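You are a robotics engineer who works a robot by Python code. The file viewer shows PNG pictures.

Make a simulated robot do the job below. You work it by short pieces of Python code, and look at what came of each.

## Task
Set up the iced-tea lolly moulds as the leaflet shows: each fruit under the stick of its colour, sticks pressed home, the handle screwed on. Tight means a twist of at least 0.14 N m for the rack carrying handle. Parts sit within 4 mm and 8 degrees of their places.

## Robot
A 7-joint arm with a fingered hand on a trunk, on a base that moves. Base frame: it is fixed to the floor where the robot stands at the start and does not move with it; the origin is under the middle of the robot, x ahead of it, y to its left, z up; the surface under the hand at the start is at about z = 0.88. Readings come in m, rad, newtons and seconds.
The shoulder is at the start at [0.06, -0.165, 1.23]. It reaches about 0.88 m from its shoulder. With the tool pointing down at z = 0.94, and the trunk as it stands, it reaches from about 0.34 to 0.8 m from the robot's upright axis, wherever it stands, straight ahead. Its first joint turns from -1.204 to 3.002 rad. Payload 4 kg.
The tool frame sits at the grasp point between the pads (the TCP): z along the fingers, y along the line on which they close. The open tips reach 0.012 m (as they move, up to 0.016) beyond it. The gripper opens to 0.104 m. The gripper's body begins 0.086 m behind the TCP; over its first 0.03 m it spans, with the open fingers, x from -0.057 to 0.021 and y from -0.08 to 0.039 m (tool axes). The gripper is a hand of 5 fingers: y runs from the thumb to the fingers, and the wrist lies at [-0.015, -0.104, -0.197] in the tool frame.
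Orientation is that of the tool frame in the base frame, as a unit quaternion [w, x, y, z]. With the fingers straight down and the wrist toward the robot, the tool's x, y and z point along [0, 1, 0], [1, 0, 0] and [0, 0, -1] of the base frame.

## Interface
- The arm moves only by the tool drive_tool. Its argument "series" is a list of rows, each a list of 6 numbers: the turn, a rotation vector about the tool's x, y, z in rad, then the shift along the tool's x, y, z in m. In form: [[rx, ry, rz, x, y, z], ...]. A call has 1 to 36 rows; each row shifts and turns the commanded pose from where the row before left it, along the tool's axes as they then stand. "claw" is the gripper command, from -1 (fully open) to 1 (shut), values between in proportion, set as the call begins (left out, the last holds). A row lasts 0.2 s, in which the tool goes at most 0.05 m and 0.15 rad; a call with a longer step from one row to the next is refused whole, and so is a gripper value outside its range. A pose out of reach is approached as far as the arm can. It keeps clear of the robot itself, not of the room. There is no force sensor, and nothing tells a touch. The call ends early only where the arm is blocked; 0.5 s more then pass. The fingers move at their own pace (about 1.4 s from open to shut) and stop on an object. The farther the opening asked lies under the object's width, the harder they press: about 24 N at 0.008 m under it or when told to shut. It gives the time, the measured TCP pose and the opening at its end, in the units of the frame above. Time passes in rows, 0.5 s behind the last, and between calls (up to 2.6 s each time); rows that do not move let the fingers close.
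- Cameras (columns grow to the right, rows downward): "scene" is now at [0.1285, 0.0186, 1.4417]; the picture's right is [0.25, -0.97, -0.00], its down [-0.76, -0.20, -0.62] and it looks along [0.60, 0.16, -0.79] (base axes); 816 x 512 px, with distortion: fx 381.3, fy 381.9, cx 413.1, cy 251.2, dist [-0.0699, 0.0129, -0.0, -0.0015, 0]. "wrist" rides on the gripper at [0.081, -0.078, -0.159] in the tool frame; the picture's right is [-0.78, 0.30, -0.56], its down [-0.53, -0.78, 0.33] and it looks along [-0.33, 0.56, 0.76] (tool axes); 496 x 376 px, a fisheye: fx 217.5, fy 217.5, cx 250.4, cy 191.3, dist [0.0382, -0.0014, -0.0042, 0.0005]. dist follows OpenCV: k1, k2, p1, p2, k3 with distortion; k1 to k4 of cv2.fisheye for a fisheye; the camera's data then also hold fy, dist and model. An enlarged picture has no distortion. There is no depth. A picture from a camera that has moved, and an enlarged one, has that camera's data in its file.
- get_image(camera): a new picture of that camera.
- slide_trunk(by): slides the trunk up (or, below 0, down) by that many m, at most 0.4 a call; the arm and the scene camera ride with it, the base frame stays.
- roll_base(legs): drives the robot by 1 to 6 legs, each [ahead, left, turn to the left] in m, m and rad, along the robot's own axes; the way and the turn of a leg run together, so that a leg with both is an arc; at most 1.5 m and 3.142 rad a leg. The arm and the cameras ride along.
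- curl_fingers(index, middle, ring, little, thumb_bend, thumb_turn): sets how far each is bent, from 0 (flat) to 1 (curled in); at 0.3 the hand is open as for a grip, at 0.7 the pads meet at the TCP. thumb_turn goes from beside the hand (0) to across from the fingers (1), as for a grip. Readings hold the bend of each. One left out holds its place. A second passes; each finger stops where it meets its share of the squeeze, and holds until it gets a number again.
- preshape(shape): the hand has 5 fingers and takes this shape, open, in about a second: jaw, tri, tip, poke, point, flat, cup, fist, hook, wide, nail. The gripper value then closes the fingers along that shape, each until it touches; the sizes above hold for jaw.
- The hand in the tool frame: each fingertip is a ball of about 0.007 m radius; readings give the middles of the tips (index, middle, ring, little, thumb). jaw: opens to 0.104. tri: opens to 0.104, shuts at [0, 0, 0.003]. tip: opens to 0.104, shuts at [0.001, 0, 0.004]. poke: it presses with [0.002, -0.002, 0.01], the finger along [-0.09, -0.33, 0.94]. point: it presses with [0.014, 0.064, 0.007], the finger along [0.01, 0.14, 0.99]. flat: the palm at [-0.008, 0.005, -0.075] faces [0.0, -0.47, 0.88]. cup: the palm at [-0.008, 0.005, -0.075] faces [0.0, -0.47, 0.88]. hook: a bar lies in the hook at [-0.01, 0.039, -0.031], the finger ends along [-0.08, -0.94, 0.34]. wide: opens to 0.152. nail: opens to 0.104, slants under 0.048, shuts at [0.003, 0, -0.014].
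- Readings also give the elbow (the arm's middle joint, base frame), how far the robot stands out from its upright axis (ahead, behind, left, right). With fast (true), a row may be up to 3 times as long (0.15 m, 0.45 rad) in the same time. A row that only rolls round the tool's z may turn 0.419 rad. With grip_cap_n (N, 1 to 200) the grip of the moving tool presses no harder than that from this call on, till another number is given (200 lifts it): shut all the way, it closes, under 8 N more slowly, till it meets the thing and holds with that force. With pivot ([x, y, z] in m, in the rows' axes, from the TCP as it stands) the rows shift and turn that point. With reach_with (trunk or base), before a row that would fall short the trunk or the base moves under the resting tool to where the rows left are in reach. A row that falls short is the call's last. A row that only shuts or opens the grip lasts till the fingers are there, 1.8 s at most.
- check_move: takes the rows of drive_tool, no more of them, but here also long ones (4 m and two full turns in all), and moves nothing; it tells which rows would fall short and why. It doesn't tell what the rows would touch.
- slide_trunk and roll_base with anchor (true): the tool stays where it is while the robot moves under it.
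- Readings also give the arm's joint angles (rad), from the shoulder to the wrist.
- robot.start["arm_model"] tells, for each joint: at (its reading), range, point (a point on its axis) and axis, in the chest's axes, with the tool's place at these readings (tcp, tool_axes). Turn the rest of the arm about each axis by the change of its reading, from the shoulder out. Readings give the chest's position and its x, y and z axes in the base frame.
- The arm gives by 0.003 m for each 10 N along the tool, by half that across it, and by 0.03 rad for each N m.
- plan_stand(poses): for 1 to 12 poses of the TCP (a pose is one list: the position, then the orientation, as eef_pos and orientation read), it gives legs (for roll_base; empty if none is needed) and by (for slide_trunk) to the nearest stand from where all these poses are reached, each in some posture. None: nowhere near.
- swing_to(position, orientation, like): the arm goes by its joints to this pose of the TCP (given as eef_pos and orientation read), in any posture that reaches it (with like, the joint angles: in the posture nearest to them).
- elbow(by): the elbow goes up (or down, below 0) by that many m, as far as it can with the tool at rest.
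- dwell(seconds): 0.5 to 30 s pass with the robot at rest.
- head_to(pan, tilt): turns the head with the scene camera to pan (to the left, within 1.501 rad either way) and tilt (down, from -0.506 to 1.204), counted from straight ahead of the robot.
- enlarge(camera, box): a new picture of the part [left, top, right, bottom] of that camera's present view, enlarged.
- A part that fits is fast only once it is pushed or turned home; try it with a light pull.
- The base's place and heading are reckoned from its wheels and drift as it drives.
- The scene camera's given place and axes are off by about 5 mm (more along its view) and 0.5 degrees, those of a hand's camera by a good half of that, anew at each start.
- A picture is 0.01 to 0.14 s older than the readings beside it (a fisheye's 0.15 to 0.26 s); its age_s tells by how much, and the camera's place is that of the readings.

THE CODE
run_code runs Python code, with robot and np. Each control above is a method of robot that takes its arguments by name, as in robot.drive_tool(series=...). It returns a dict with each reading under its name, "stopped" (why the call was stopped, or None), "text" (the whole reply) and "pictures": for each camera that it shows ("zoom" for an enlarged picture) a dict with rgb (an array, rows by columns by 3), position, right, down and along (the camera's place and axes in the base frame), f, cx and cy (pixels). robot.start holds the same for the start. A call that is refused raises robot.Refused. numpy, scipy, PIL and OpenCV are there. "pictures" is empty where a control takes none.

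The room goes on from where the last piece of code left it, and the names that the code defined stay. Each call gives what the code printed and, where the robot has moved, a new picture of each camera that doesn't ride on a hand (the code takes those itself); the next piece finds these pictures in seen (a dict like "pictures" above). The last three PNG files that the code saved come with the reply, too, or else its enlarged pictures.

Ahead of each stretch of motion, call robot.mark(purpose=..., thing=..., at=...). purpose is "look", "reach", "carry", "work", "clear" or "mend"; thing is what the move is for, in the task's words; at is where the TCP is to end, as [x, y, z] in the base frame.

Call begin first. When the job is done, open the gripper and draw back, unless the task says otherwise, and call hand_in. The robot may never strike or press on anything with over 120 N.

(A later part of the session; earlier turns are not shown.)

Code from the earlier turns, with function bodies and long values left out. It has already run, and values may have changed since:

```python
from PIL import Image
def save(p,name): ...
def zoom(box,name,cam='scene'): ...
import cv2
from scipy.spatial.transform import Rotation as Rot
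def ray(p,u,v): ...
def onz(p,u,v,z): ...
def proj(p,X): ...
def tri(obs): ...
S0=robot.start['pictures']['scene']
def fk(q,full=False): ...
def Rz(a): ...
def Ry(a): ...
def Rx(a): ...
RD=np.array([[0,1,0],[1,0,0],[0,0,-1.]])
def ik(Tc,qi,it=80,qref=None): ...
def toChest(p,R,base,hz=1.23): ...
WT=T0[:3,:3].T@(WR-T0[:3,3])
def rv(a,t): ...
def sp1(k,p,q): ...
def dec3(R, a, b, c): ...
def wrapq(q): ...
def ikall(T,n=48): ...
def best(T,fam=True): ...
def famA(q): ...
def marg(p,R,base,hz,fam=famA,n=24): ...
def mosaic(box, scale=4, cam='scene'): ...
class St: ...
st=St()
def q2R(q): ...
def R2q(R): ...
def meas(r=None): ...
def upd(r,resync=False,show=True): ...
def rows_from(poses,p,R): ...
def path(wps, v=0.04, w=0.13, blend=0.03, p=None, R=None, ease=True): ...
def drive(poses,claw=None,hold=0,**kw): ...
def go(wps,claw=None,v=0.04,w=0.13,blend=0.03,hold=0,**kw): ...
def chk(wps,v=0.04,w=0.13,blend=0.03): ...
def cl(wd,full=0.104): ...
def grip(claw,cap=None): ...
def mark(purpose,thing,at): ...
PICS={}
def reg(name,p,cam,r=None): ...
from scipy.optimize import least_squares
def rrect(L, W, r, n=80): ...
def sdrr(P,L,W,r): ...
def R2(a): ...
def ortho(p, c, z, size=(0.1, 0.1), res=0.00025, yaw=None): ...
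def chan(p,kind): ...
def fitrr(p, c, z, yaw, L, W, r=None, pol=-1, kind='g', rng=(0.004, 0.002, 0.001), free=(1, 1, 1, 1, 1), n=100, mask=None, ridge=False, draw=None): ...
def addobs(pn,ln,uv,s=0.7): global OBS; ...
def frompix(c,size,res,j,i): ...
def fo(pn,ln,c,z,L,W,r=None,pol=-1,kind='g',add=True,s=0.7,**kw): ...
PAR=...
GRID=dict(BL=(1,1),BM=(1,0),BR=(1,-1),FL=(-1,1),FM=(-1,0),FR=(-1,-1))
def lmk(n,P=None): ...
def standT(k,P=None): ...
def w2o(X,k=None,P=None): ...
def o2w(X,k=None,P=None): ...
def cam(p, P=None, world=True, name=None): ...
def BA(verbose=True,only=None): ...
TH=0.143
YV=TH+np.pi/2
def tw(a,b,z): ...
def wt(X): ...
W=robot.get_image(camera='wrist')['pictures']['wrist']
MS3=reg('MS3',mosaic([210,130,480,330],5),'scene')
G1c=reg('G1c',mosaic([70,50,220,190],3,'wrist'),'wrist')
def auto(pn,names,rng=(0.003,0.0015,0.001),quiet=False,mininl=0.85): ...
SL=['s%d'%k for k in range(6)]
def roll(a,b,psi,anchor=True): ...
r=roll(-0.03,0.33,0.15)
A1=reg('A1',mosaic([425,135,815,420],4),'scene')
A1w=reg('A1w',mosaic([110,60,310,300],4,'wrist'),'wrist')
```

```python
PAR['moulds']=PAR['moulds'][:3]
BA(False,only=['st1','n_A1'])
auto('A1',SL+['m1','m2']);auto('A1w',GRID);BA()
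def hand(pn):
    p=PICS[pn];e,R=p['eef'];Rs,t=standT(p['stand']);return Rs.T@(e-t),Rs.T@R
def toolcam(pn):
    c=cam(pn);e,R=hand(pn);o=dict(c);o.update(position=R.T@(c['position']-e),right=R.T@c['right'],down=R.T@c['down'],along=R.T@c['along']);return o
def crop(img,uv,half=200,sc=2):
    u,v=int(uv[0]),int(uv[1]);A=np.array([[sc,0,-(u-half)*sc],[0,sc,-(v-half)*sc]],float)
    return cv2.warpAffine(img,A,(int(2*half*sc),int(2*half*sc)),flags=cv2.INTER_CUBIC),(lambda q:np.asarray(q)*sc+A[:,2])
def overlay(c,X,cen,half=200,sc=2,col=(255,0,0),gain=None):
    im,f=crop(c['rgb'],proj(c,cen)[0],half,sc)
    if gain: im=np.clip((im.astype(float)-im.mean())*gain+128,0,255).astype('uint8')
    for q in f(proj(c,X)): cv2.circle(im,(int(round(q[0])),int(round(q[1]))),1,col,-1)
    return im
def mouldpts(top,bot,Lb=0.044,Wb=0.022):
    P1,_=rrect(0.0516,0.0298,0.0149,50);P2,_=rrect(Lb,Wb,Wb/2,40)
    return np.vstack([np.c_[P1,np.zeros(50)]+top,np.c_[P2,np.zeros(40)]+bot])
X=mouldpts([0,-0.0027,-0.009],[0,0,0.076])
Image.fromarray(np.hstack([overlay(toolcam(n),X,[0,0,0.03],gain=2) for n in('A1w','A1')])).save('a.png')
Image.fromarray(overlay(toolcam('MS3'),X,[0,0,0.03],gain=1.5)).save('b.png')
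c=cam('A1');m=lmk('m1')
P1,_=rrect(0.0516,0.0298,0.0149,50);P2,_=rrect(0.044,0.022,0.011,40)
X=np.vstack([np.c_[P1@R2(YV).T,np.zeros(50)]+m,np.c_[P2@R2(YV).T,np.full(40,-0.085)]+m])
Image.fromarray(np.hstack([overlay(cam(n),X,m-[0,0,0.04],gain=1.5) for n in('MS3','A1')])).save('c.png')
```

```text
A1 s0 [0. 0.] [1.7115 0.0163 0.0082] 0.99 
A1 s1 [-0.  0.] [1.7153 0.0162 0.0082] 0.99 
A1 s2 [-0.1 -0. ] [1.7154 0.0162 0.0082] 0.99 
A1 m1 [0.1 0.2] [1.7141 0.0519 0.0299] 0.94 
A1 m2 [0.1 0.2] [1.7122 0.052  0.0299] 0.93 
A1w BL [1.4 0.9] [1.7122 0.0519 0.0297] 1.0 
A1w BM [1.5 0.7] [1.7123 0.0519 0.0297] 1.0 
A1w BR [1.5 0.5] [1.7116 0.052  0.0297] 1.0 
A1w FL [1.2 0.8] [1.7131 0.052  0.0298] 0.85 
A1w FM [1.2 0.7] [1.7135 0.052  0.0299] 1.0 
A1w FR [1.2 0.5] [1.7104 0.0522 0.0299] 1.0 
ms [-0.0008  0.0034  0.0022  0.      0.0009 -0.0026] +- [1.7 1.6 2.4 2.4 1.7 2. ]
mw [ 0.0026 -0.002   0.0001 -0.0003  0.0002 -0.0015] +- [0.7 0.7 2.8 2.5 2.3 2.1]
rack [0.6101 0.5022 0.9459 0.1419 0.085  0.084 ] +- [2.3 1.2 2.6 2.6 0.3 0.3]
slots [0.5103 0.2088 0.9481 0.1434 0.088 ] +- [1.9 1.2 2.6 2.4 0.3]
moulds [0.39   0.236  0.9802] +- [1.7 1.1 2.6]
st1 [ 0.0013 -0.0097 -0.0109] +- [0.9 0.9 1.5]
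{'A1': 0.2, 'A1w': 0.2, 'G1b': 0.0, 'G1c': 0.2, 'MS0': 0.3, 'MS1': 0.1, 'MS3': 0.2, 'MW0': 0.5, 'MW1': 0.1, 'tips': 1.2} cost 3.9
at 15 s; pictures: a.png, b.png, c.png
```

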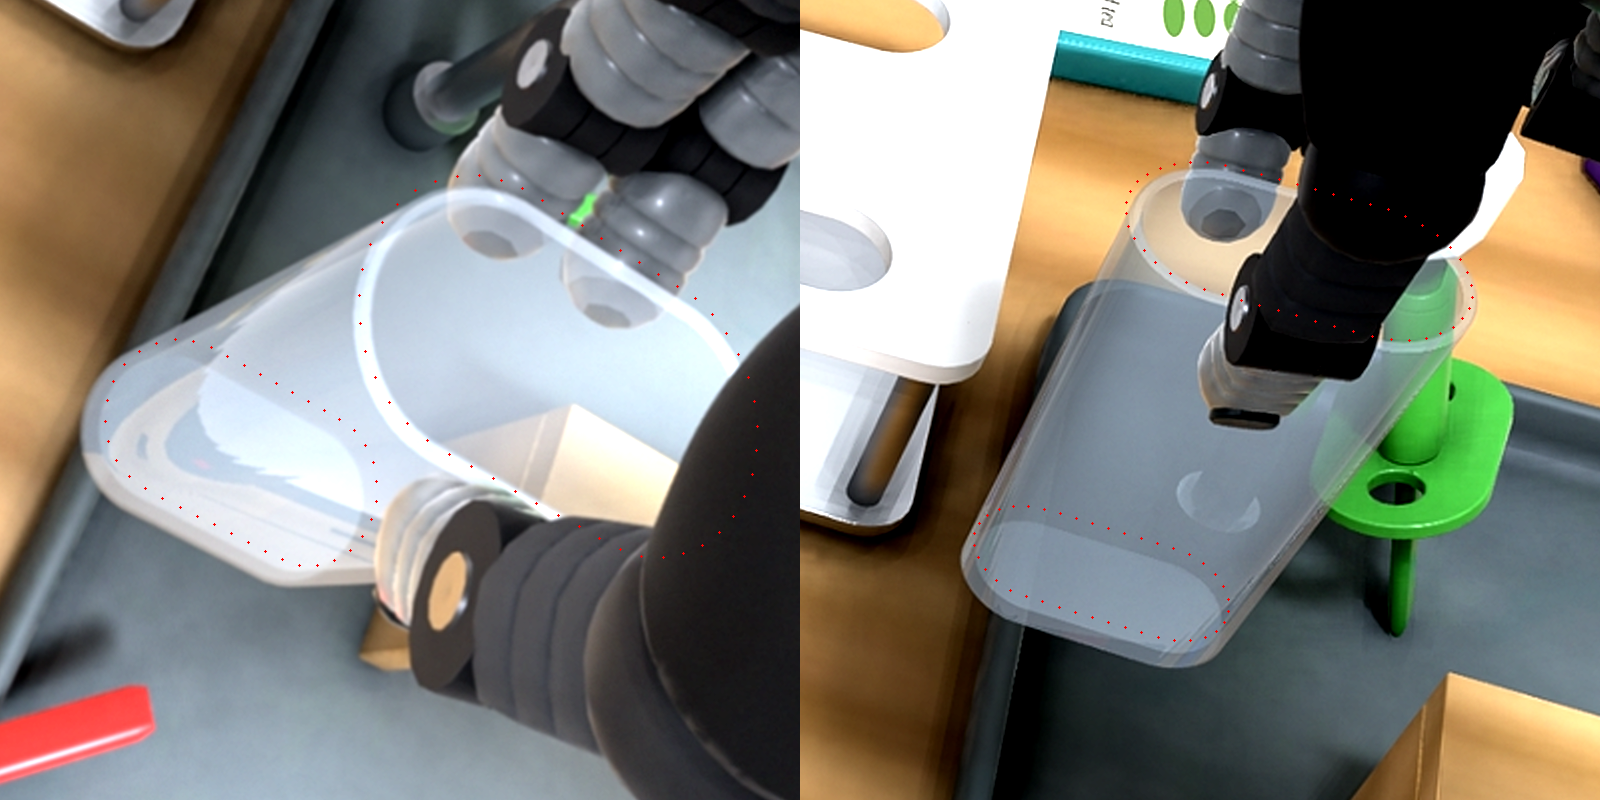

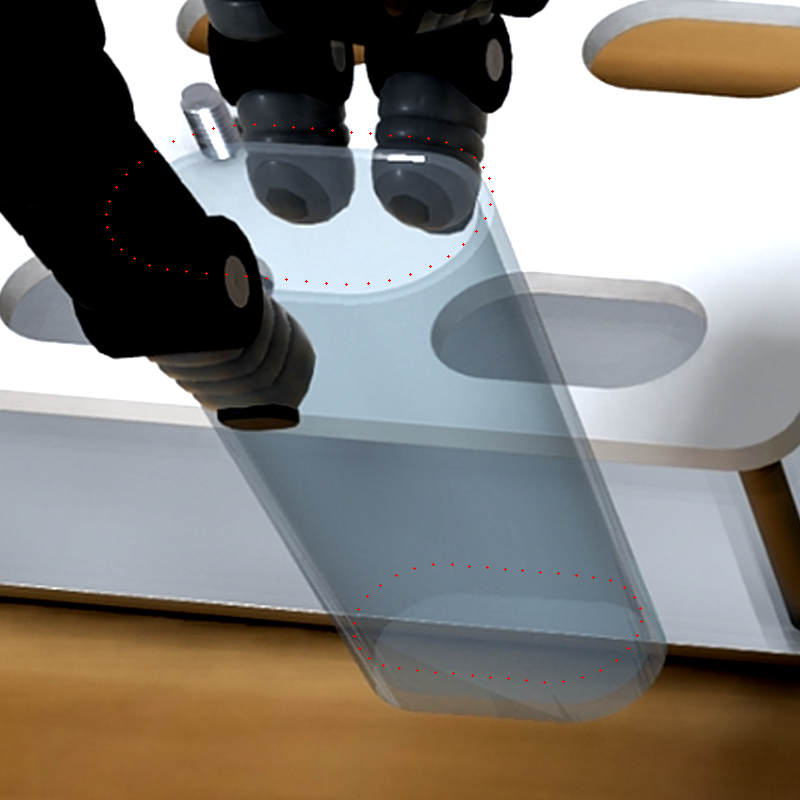

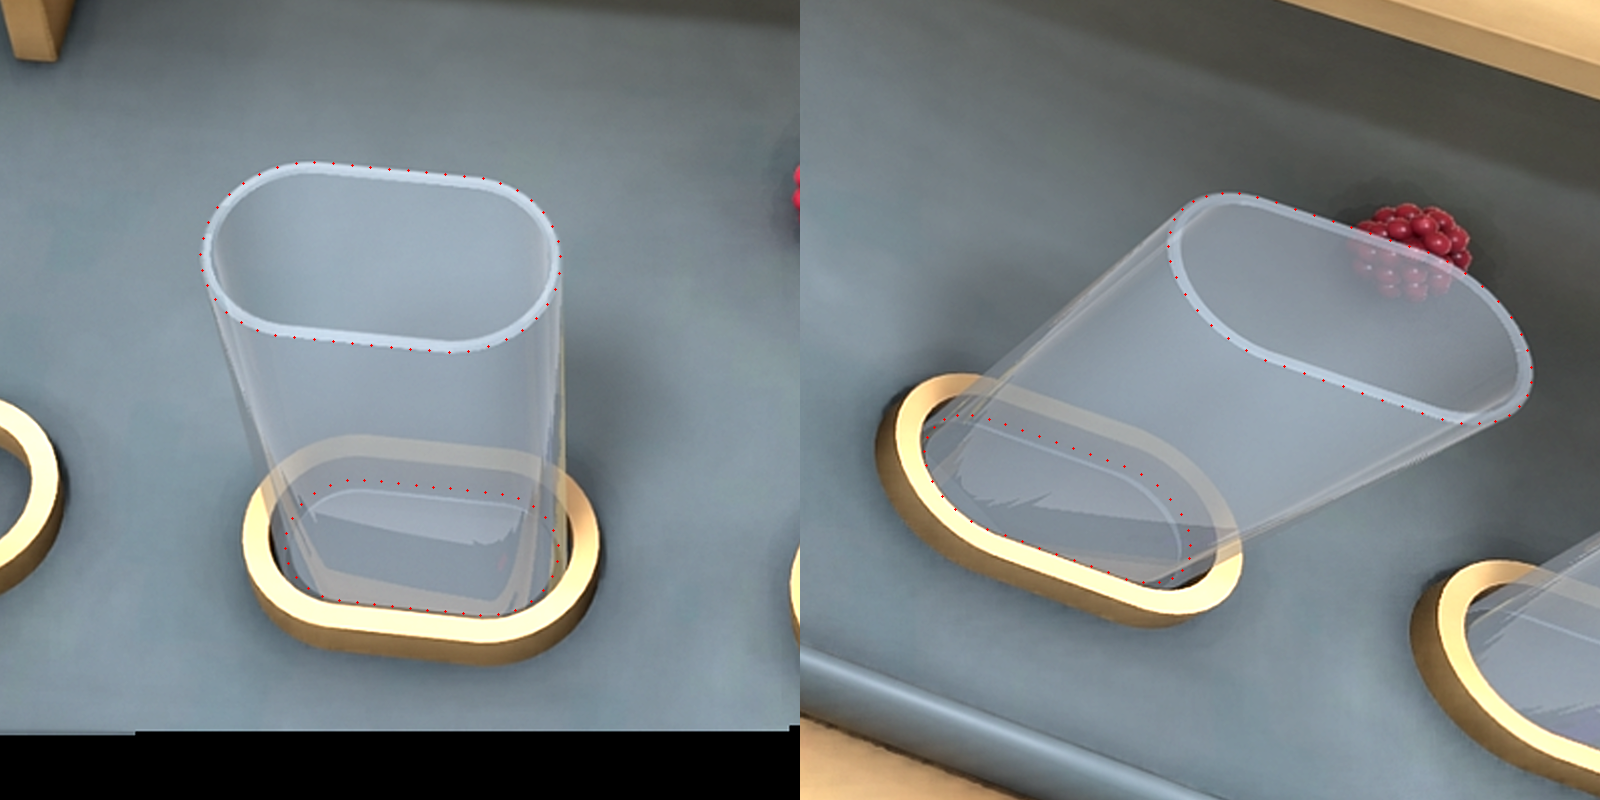

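```python
def uncrop(c,cen,q,half=200,sc=2):
    uv=proj(c,cen)[0];return np.asarray(q,float)/sc+[int(uv[0])-half,int(uv[1])-half]
D={'A1w':([(354,310),(360,270),(395,215),(460,186),(520,198),(640,270),(715,325),(370,400),(420,460),(480,495)],[(81,420),(84,452),(100,490),(130,515),(200,552),(270,583)]),
'A1':([(330,215),(350,180),(385,169),(440,178),(345,255),(400,292),(620,352),(665,335),(680,300),(660,265)],[(162,555),(175,595),(215,625),(300,655),(370,667),(410,650)]),
'MS3':([(190,160),(300,143),(420,152),(470,172),(488,210),(465,265),(390,300),(300,302)],[(385,700),(410,710),(500,718),(580,720),(640,700),(666,650)])}
RAYS=[]
for n,(a,b) in D.items():
    c=toolcam(n)
    for k,L in enumerate((a,b)):
        for q in uncrop(c,[0,0,0.03],L): RAYS.append((k,*ray(c,*q)))
def f(x):
    R=Rot.from_rotvec(x[3:6]).as_matrix();res=[]
    for k,o,d in RAYS:
        o=R.T@(o-x[:3]);d=R.T@d;z=x[6]*k;p=(o+d*(z-o[2])/d[2])[None,:2];t=x[7]*k
        res.append(sdrr(p,0.0518-t,0.0298-t,0.0149-t/2)[0]*1000)
    return res
o=least_squares(f,[0,-0.003,-0.009,0,0,0,0.088,0.006],x_scale=1e-3);print(o.x,np.abs(o.fun).max())
R=Rot.from_rotvec(o.x[3:6]).as_matrix();print('bottom',o.x[:3]+R@[0,0,o.x[6]])
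print('stand foot',tri([(cam('MS3'),677,682),(cam('A1'),780,745)]))
print('rack base corner',tri([(cam('A1'),548,492),(cam('A1w'),520,714)]))
print('red tip',tri([(cam('MS3'),475,680),(cam('A1'),664,716),(cam('A1w'),527,1047),(cam('MW1'),470,616)]))
print('green tip',tri([(cam('MS3'),762,453),(cam('A1'),815,549),(cam('MW1'),697,467),(cam('MW0'),368,476)]))
print('stud top',tri([(cam('A1'),346,219),(cam('A1w'),371,343),(cam('MS3'),155,179)]))
```

```text
[-0.001  -0.0037 -0.0075 -0.0306  0.0032  0.0092  0.0898  0.0057] 2.287967205276995
bottom [-0.0007 -0.001   0.0823]
stand foot (array([0.4796, 0.2456, 0.8913]), [3.245759776260111e-05, 3.2457597762184726e-05])
rack base corner (array([0.5594, 0.3673, 0.8936]), [0.0012802871389452108, 0.001280287138945233])
red tip (array([0.4401, 0.2955, 0.9277]), [0.000182278733047709, 0.00034917944825937973, 0.00022070852430456086, 5.725991300706676e-05])
green tip (array([0.5928, 0.2552, 0.8895]), [0.0003692410293006183, 0.0002822460540895794, 0.00029273475248431315, 0.0006363966029163127])
stud top (array([0.6109, 0.5027, 0.9584]), [0.00010936191393773578, 0.00010777733112590719, 4.356047781103727e-05])
at 15 s; pictures: none, as the robot has not moved
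```

```python
S0r=reg('S0r',dict(S0),'scene',robot.start);S0r['stand']=0
S1r=reg('S1r',dict(seen['scene']),'scene')
for n,a,b in [('L1 top right',(125,52),(437,44)),('L2 top right',(62,132),(418,124)),('L2 foot',(113,321),(382,314))]:
    X,e=tri([(cam('S0r'),*a),(cam('S1r'),*b)]);print(n,wt(X),e)
print('L1 foot',wt(onz(cam('S0r'),138,210,0.888)),'L1 top left',wt(onz(cam('S1r'),281,2,1.15)))
def stR(): return standT(st.stand)[0]
def G(X,R=None): return (w2o(X),None if R is None else stR()@R)
def cur():
    return o2w(st.p),stR().T@st.R
INH=dict(p=np.array([-0.0007,-0.001,0.0823]),R=Rot.from_rotvec(o.x[3:6]).as_matrix())
def mould_at(X,z):
    R=Rz(PAR['rack'][3])@RD@INH['R'].T;return G(np.r_[X[:2],z]-R@INH['p'],R)
hb=lmk('BL')
wps=[mould_at(tw(0.58,0.38,0),1.0),mould_at(hb,0.985),mould_at(hb,0.953)]
chk(wps)
```

```text
L1 top right [0.7472 0.5918 1.1456] [0.0003286004898274046, 0.0003286004898270842]
L2 top right [0.503  0.5275 1.1484] [0.0006707218203982223, 0.0006707218203980696]
L2 foot [0.3519 0.5262 0.8877] [0.000709728266157572, 0.0007097282661575811]
L1 foot [0.5974 0.627  0.888 ] L1 top left [0.8116 0.9689 1.15  ]
every row is in reach
fingertips at the last pose, as now bent (base frame): [[0.662, 0.594, 1.031], [0.666, 0.577, 1.031], [0.648, 0.559, 1.102], [0.649, 0.547, 1.106], [0.626, 0.581, 1.033]]
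at 15 s; pictures: scene
```

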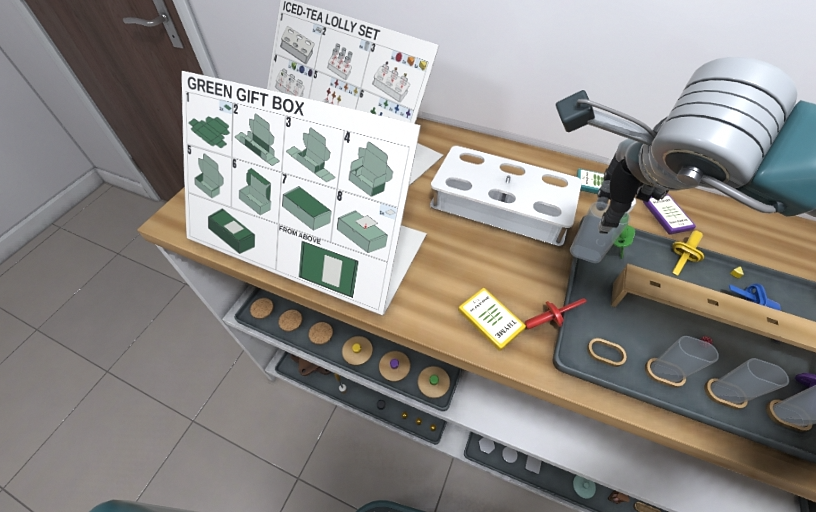

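```python
mark('carry','mould 1',mould_at(hb,0.891)[0])
go(wps,blend=0.02)
B1=reg('B1',mosaic([400,110,600,250],5),'scene')
B1w=reg('B1w',mosaic([150,150,300,300],4,'wrist'),'wrist')
W=robot.get_image(camera='wrist')['pictures']['wrist']; Image.fromarray(W['rgb']).resize((992,752)).save('c.png')
save(B1,'a.png');save(B1w,'b.png')
```

```text
t 18.1 pos [0.6483 0.5823 1.035 ] err mm [ 0.8 -0.2 -0.2] rot [ 0.001 -0.001 -0.   ] w 0.021 q [1.576, -0.082, -1.553, 0.569, -2.049, 1.161, -2.264]
at 18 s; pictures: scene, c.png, a.png, b.png
```

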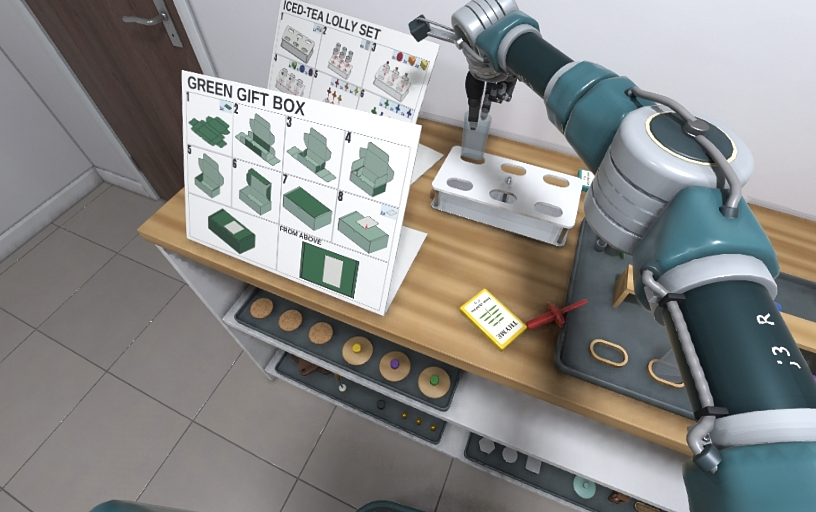

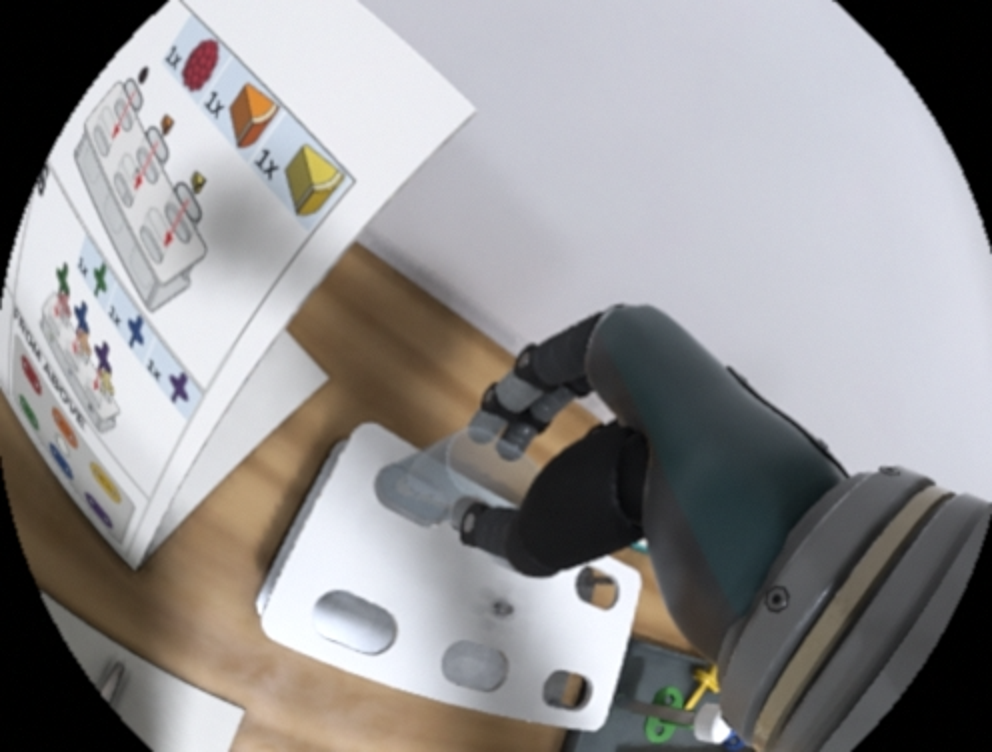

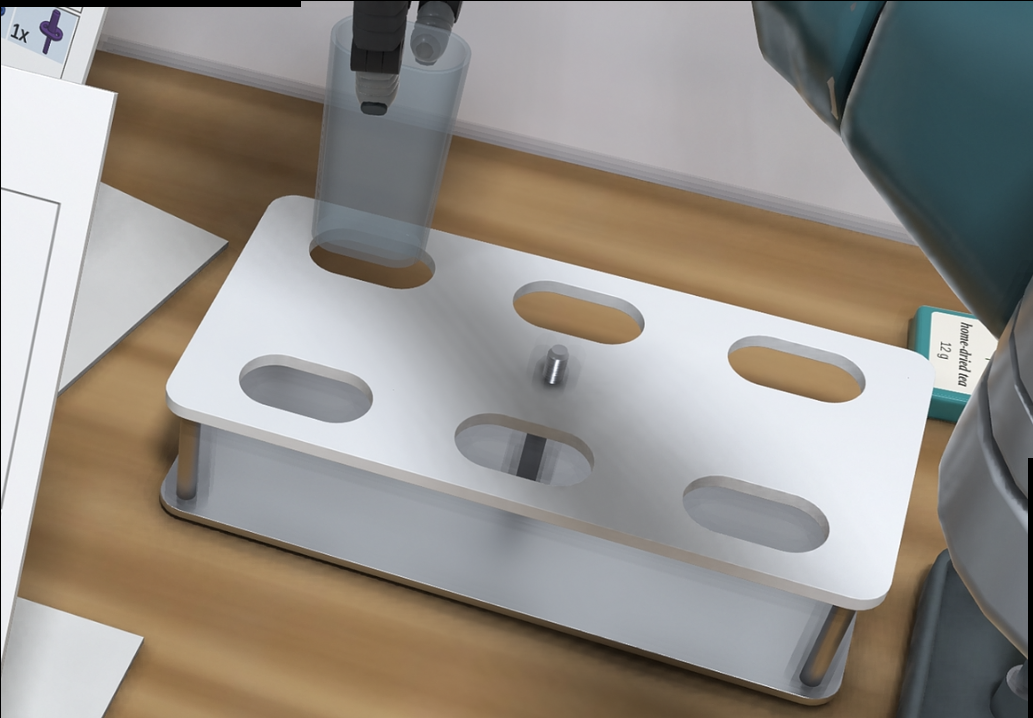

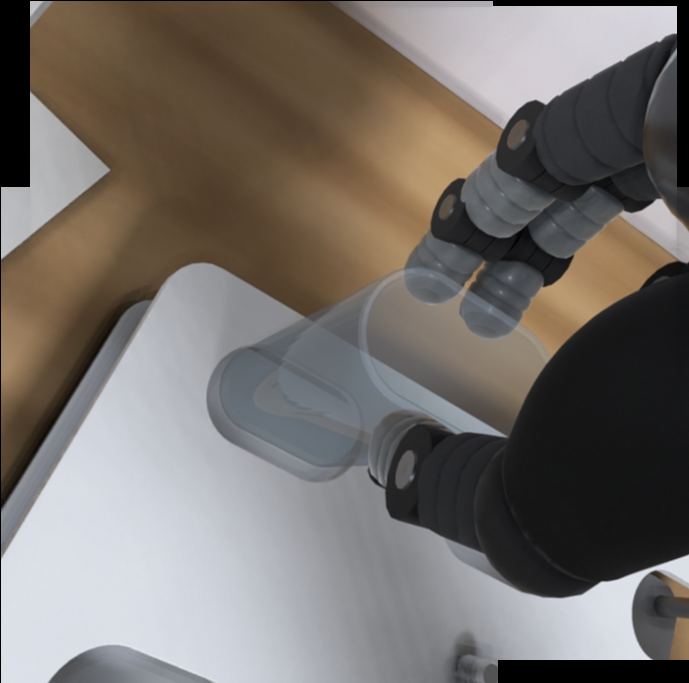

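```python
auto('B1',['BM','BR','FL','FR','FM'],quiet=True)
print(st.r['elbow'])
go([mould_at(hb,0.935),mould_at(hb,0.8905)],v=0.018,blend=0.004)
print(st.r['fingertips'],st.r['elbow'])
B2=reg('B2',mosaic([400,110,600,250],5),'scene');save(B2,'a.png')
B2w=reg('B2w',mosaic([150,150,300,300],4,'wrist'),'wrist');save(B2w,'b.png')
W=robot.get_image(camera='wrist')['pictures']['wrist']; Image.fromarray(W['rgb']).resize((992,752)).save('c.png')
```

```text
[0.339, 0.3105, 1.2347]
t 19.7 pos [0.6545 0.5759 0.9804] err mm [ 7.  -6.6  7.7] rot [-0.006 -0.011 -0.01 ] w 0.0225 q [1.492, -0.101, -1.593, 0.513, -2.086, 1.07, -2.243]  
[[0.0084, 0.0158, 0.0038], [-0.009, 0.0175, 0.0031], [-0.0246, -0.0046, -0.0664], [-0.0374, -0.0054, -0.0699], [-0.0014, -0.019, 0.0019]] [0.3338, 0.3159, 1.2036]
at 20 s; pictures: scene, a.png, b.png, c.png
```

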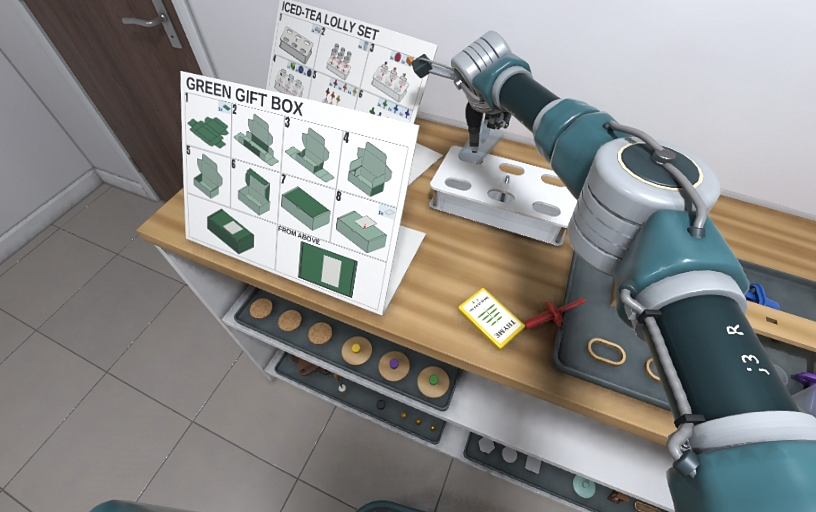

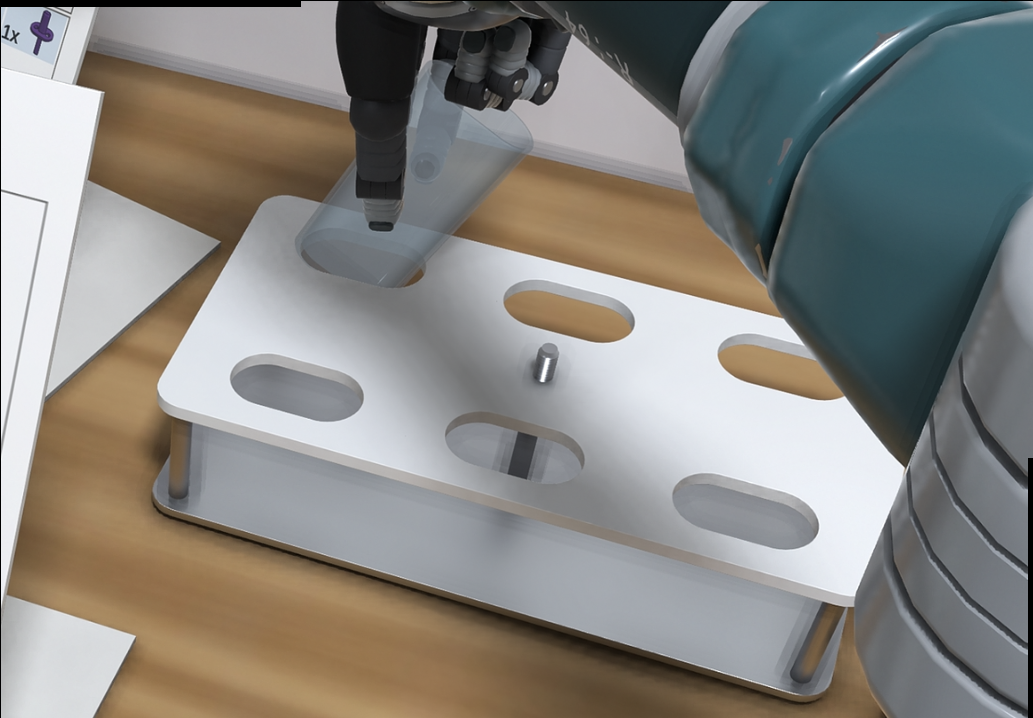

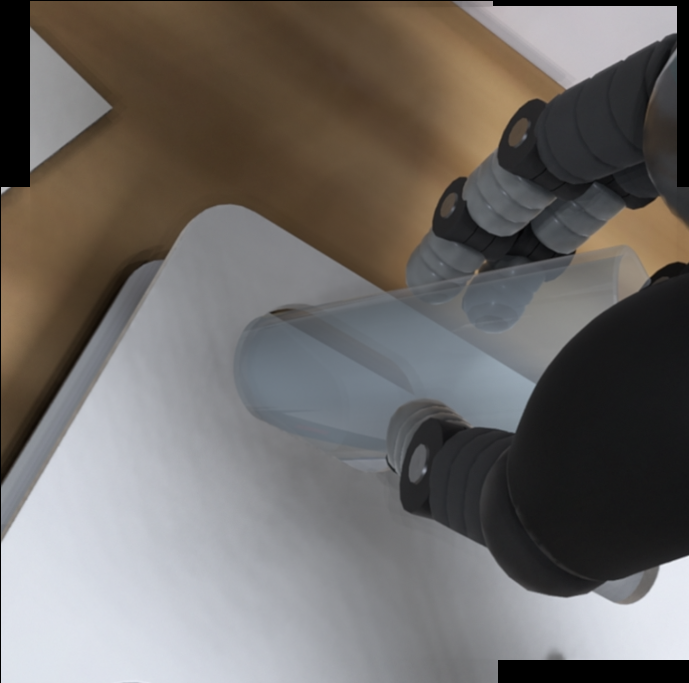

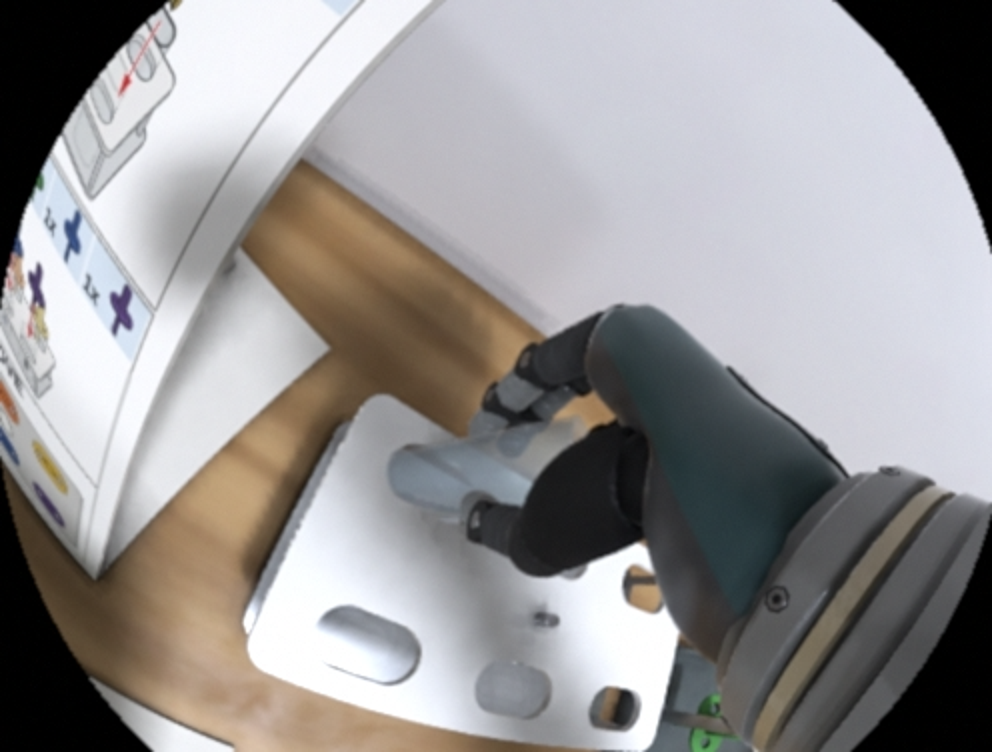

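```python
print(st.r['text'])
mark('mend','mould 1',st.p+[0,0,0.045])
go([(st.p+[0,0,0.045],None)],v=0.02)
print(st.r['text'])
B3=reg('B3',mosaic([420,80,580,230],6),'scene');save(B3,'a.png')
B3w=reg('B3w',mosaic([160,160,330,310],4,'wrist'),'wrist');save(B3w,'b.png')
def stad(c,L,W,n=50,yaw=None):
    P,_=rrect(L,W,W/2,n);return np.c_[P@R2(YV if yaw is None else yaw).T,np.zeros(n)]+c
X=np.vstack([stad(hb,0.052,0.0298),stad(np.r_[hb[:2],0.953],0.046,0.024,30)])
Image.fromarray(np.hstack([overlay(cam(n),X,hb,half=110,sc=4,gain=1.8) for n in('B1w','B1')])).save('c.png')
```

```text
time_s: 19.7
eef_pos: [0.6545, 0.5759, 0.9804]
orientation: [-0.003, 0.66, 0.752, -0.011]
width: 0.0225
shape: tri
bend: [0.63, 0.61, 1.0, 1.0, 0.6, 1.0]
fingertips: [[0.0084, 0.0158, 0.0038], [-0.009, 0.0175, 0.0031], [-0.0246, -0.0046, -0.0664], [-0.0374, -0.0054, -0.0699], [-0.0014, -0.019, 0.0019]]
joint angles: [1.492, -0.101, -1.593, 0.513, -2.086, 1.07, -2.243]
elbow: [0.3338, 0.3159, 1.2036]
joints allow a turn about the tool's z of: [0.175, -0.524]
trunk travel left (down, up): [-0.727, 0.183]
robot x, y, heading: [-0.0742, 0.315, 0.273]
stands out: [0.827, 0.24, 0.24, 0.241]
chest position: [-0.0715, 0.3139, 1.2313]
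chest axes: [[0.9631, 0.2691, -0.0025], [-0.2691, 0.9631, 0.0031], [0.0032, -0.0023, 1.0]]
head pan, tilt: [0.255, 0.906]
t 20.9 pos [0.6466 0.5834 1.0175] err mm [-0.9  0.9 -0.2] rot [-0.003  0.001  0.001] w 0.0212 q [1.553, -0.079, -1.576, 0.579, -2.053, 1.138, -2.243]  
time_s: 20.9
eef_pos: [0.6466, 0.5834, 1.0175]
orientation: [-0.008, 0.655, 0.755, -0.014]
width: 0.0212
shape: tri
bend: [0.63, 0.64, 1.0, 1.0, 0.6, 1.0]
fingertips: [[0.008, 0.0149, 0.0039], [-0.0085, 0.0152, 0.0029], [-0.0246, -0.0039, -0.066], [-0.0374, -0.0054, -0.0699], [0.0027, -0.0213, 0.0031]]
joint angles: [1.553, -0.079, -1.576, 0.579, -2.053, 1.138, -2.243]
elbow: [0.3385, 0.3113, 1.2246]
joints allow a turn about the tool's z of: [0.175, -0.524]
trunk travel left (down, up): [-0.727, 0.183]
robot x, y, heading: [-0.0745, 0.3152, 0.275]
stands out: [0.822, 0.24, 0.24, 0.24]
chest position: [-0.0704, 0.3168, 1.2313]
chest axes: [[0.9626, 0.2708, -0.0039], [-0.2708, 0.9626, 0.0007], [0.0039, 0.0004, 1.0]]
head pan, tilt: [0.255, 0.906]
at 21 s; pictures: scene, a.png, b.png, c.png
```

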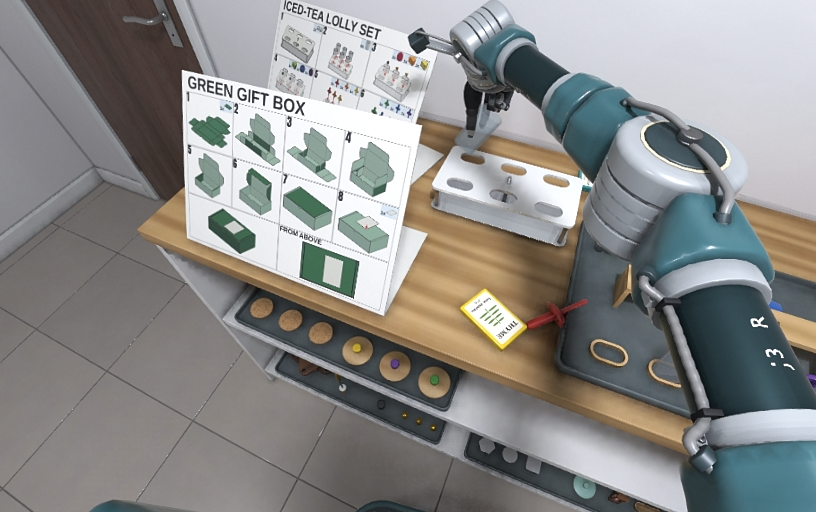

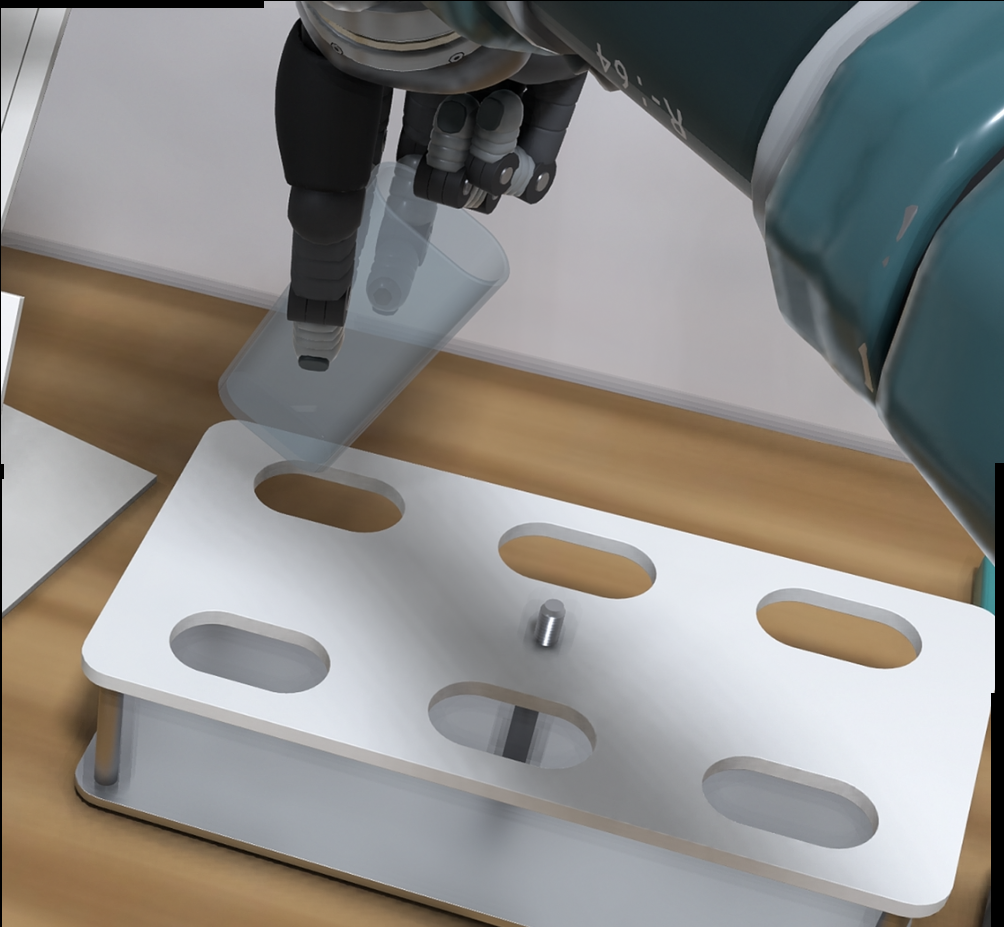

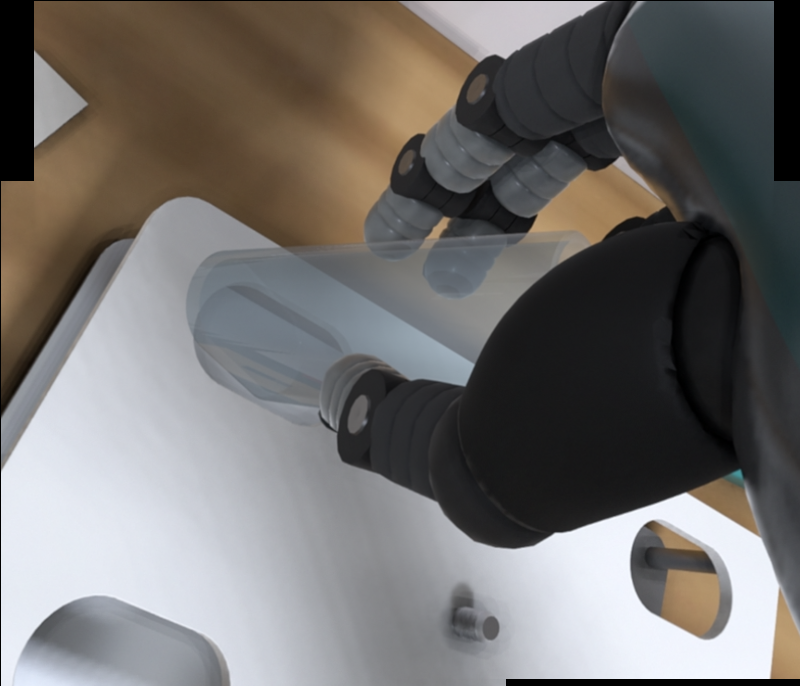

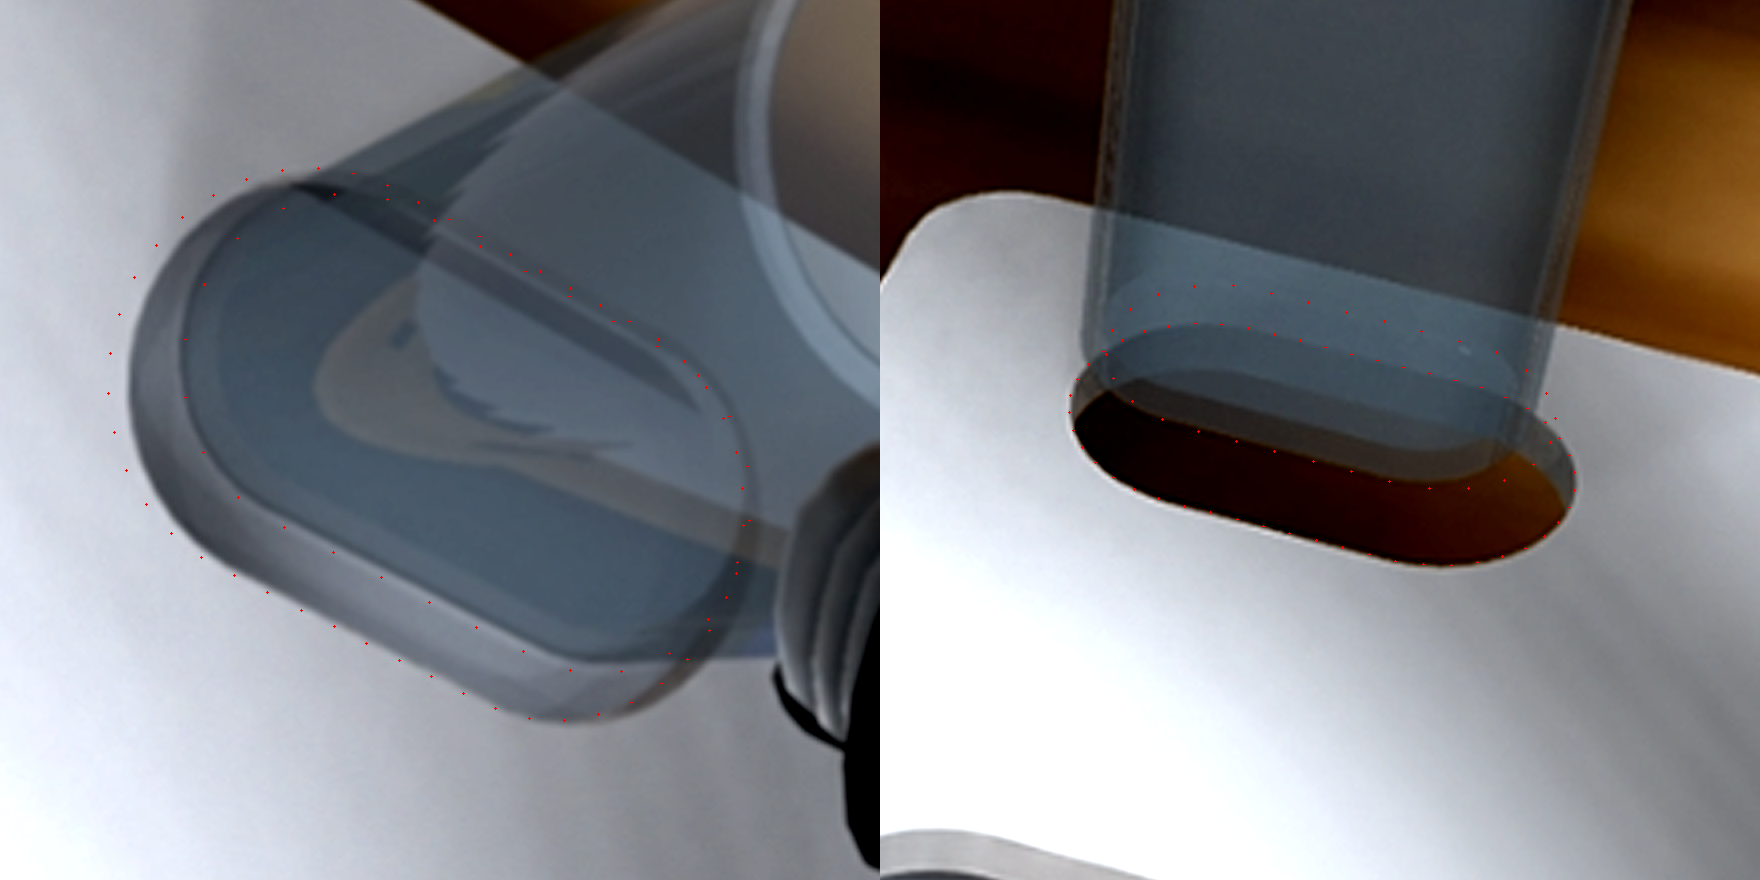

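```python
for n in ('B1','B3'): auto(n,['BM','BR','FL','FR','FM'])
print(auto('B3w',['FL','BR']))
BA()
cB=toolcam('B3');cW=toolcam('B3w')
a,_=crop(B3['rgb'],(365,320),180,2.5);b,_=crop(B3w['rgb'],(390,330),225,2)
g=lambda im,k:np.clip((im.astype(float)-im.mean())*k+128,0,255).astype('uint8')
Image.fromarray(np.hstack([g(a,1.8),g(b,1.8)])).save('a.png')
```

```text
B1 BM [-0.2 -0.2] [1.7132 0.052  0.0296] 1.0 
B1 BR [-0.2 -0.2] [1.709  0.0519 0.0297] 1.0 
B1 FL [-0.1 -0.2] [1.7134 0.052  0.0298] 1.0 
B1 FR [-0.  -0.1] [1.7103 0.052  0.0297] 1.0 
B1 FM [ 0.  -0.1] [1.7208 0.0518 0.0298] 0.91 
B3 BM [-0.2 -0.1] [1.7159 0.052  0.0297] 1.0 
B3 BR [-0.  -0.1] [1.7147 0.052  0.0297] 1.0 
B3 FL [-0.2 -0.1] [1.7178 0.052  0.0297] 1.0 
B3 FR [ 0.1 -0.1] [1.7127 0.0521 0.0297] 1.0 
B3 FM [-0.  -0.1] [1.7194 0.052  0.0298] 0.91 
B3w BR [ 0.1 -0.4] [1.7081 0.0519 0.0299] 0.98 
['BR']
ms [-0.0009  0.0037  0.0023  0.0006  0.0009 -0.0026] +- [1.6 1.5 2.4 2.1 1.5 1.8]
mw [ 0.0026 -0.002   0.      0.      0.0003 -0.0013] +- [0.7 0.7 2.7 2.4 2.1 1.7]
rack [0.6101 0.5022 0.9461 0.142  0.085  0.084 ] +- [2.  1.2 2.3 2.4 0.2 0.2]
slots [0.5102 0.2089 0.9482 0.1433 0.088 ] +- [1.7 1.1 2.4 2.2 0.2]
moulds [0.39   0.236  0.9802] +- [1.6 1.1 2.3]
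st1 [ 0.0013 -0.0098 -0.0109] +- [0.8 0.8 1.4]
{'A1': 0.1, 'A1w': 0.2, 'B1': 0.2, 'B3': 0.2, 'B3w': 0.0, 'G1b': 0.0, 'G1c': 0.3, 'MS0': 0.3, 'MS1': 0.1, 'MS3': 0.2, 'MW0': 0.5, 'MW1': 0.1, 'tips': 1.2} cost 4.2
at 21 s; pictures: a.png
```

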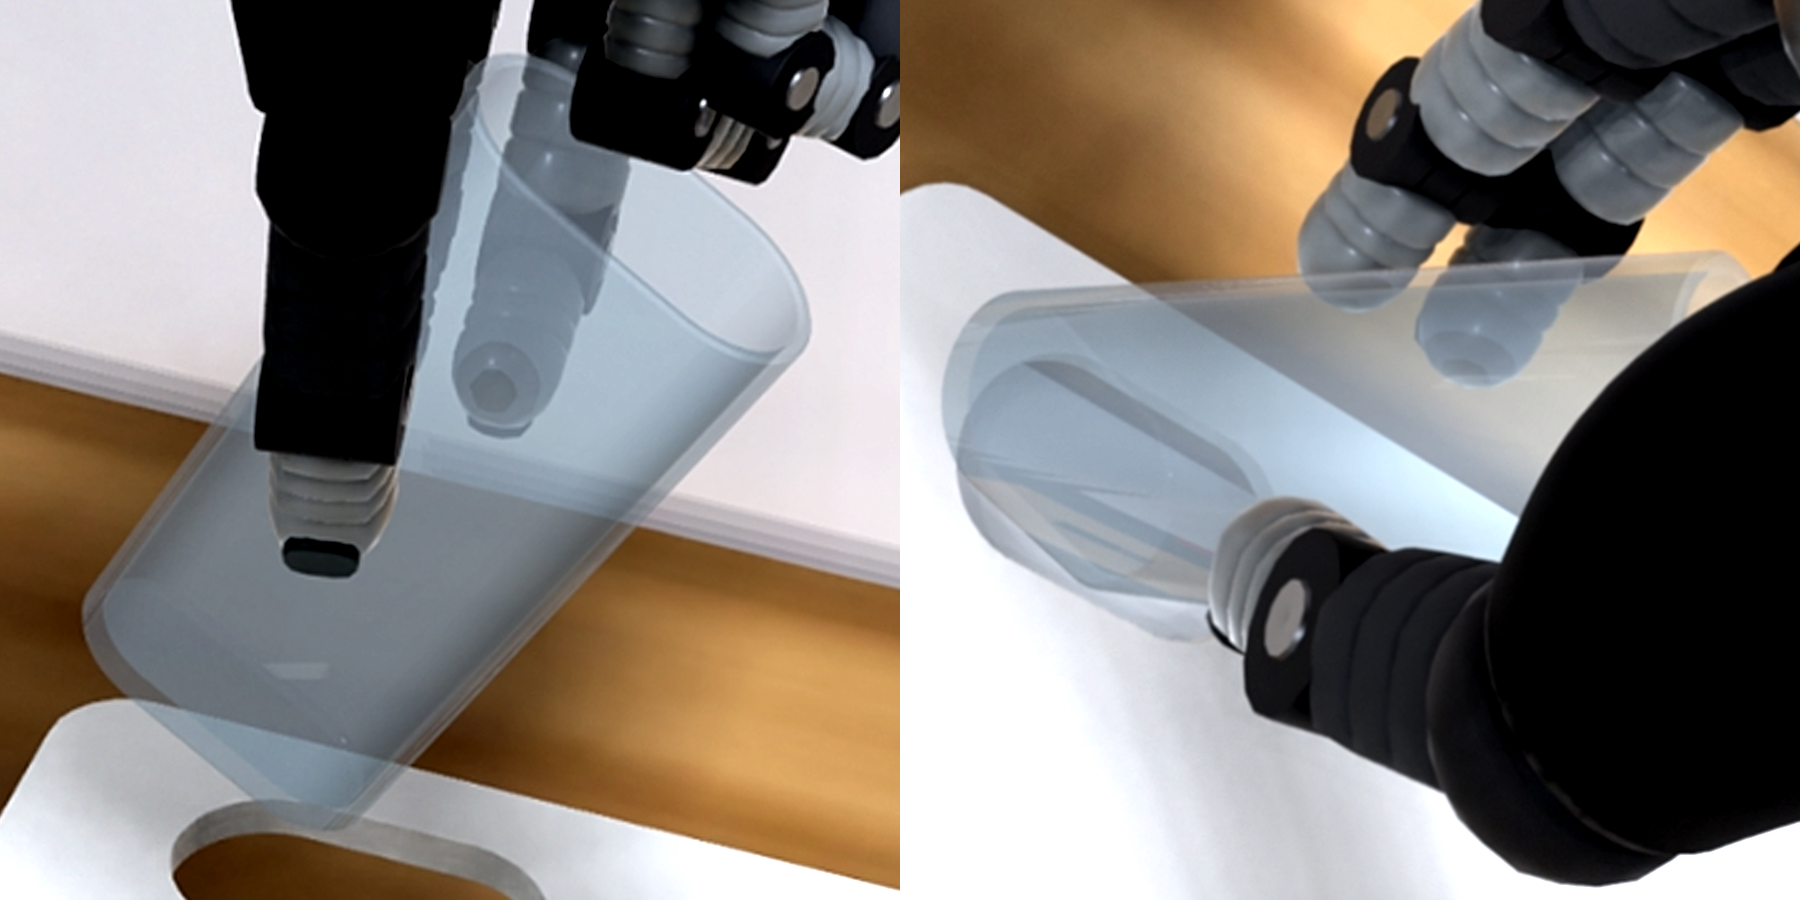

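```python
def fitmould(items,x0):
    RY=[]
    for c,k,pts in items:
        for q in pts: RY.append((k,*ray(c,*q)))
    zs=np.linspace(0,0.09,91)
    def f(x):
        R=Rot.from_rotvec(x[3:6]).as_matrix();res=[]
        for k,o,d in RY:
            o=R.T@(o-x[:3]);d=R.T@d
            if k<2:
                z=0.09*k;p=(o+d*(z-o[2])/d[2])[None,:2];t=0.0058*k
                res.append(sdrr(p,0.0518-t,0.0298-t,0.0149-t/2)[0]*1000*abs(d[2]))
            else:
                s0=-(o-[0,0,0.045])@d;P=o+d*(s0+np.linspace(-0.06,0.06,600))[:,None]
                res.append((sdrr(P[:,:2],0.0518,0.0298,0.0149)+0.0029*P[:,2]/0.09).min()*1000)
        return res
    o=least_squares(f,x0,x_scale=[1e-3]*3+[.02]*3,loss='soft_l1',f_scale=0.5);R=Rot.from_rotvec(o.x[3:]).as_matrix()
    print('top',o.x[:3],'rot',o.x[3:],'bottom',o.x[:3]+R@[0,0,0.09],'res',np.round(o.fun,1))
    return dict(p=o.x[:3]+R@[0,0,0.09],R=R)
ua=lambda L:np.array(L)/2.5+[365-180,320-180];ub=lambda L:np.array(L)/2+[390-225,330-225]
cB=toolcam('B3');cW=toolcam('B3w')
INH=fitmould([(cB,0,ua([(500,54),(560,62),(700,180),(770,245),(805,300),(810,335),(780,362),(740,360),(700,335),(600,250),(520,175)])),
(cB,1,ua([(82,615),(90,655),(125,695),(200,755),(270,803),(320,828)])),(cB,2,ua([(170,480),(240,385),(550,618),(700,460)])),
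(cW,0,ub([(845,270)])),(cW,1,ub([(42,400),(50,345),(55,455),(100,515),(180,583)])),(cW,2,ub([(200,285),(400,274),(700,258)]))],[-0.03,-0.003,-0.04,0,0.5,0])
h=lmk('BR')
for z in (0.953,0.92,0.905): 
    p,R=mould_at(h,z);print(wt(o2w(p)),'wrist',wt(o2w(p+R@WT)),'cam',wt(o2w(p+R@[0.09,-0.09,-0.175])))
wps=[(st.p+[0,0,0.012],None),mould_at(h,0.985),mould_at(h,0.951)]
chk(wps+[mould_at(h,0.91)])
```

```text
top [-0.0237 -0.0039 -0.0356] rot [0.0581 0.4907 0.0735] bottom [ 0.0188 -0.0073  0.0436] res [-0.2 -0.1 -0.7 -0.7 -0.4 -0.2 -0.1  0.2 -0.1 -0.2 -0.5 -0.1  0.3  0.2 -0.1 -1.1 -0.4  0.   0.1  0.2 -0.  -0.2 -0.3 -0.  -0.3  0.3 -0.1 -0.1 -0.   0.1]
[0.7225 0.3296 1.0006] wrist [0.605  0.4001 1.1773] cam [0.6151 0.4832 1.1087]
[0.7225 0.3296 0.9676] wrist [0.605  0.4001 1.1443] cam [0.6151 0.4832 1.0757]
[0.7225 0.3296 0.9526] wrist [0.605  0.4001 1.1293] cam [0.6151 0.4832 1.0607]
every row is in reach
fingertips at the last pose, as now bent (base frame): [[0.685, 0.427, 0.951], [0.688, 0.413, 0.96], [0.662, 0.426, 1.028], [0.662, 0.417, 1.037], [0.65, 0.415, 0.953]]
at 21 s; pictures: scene
```

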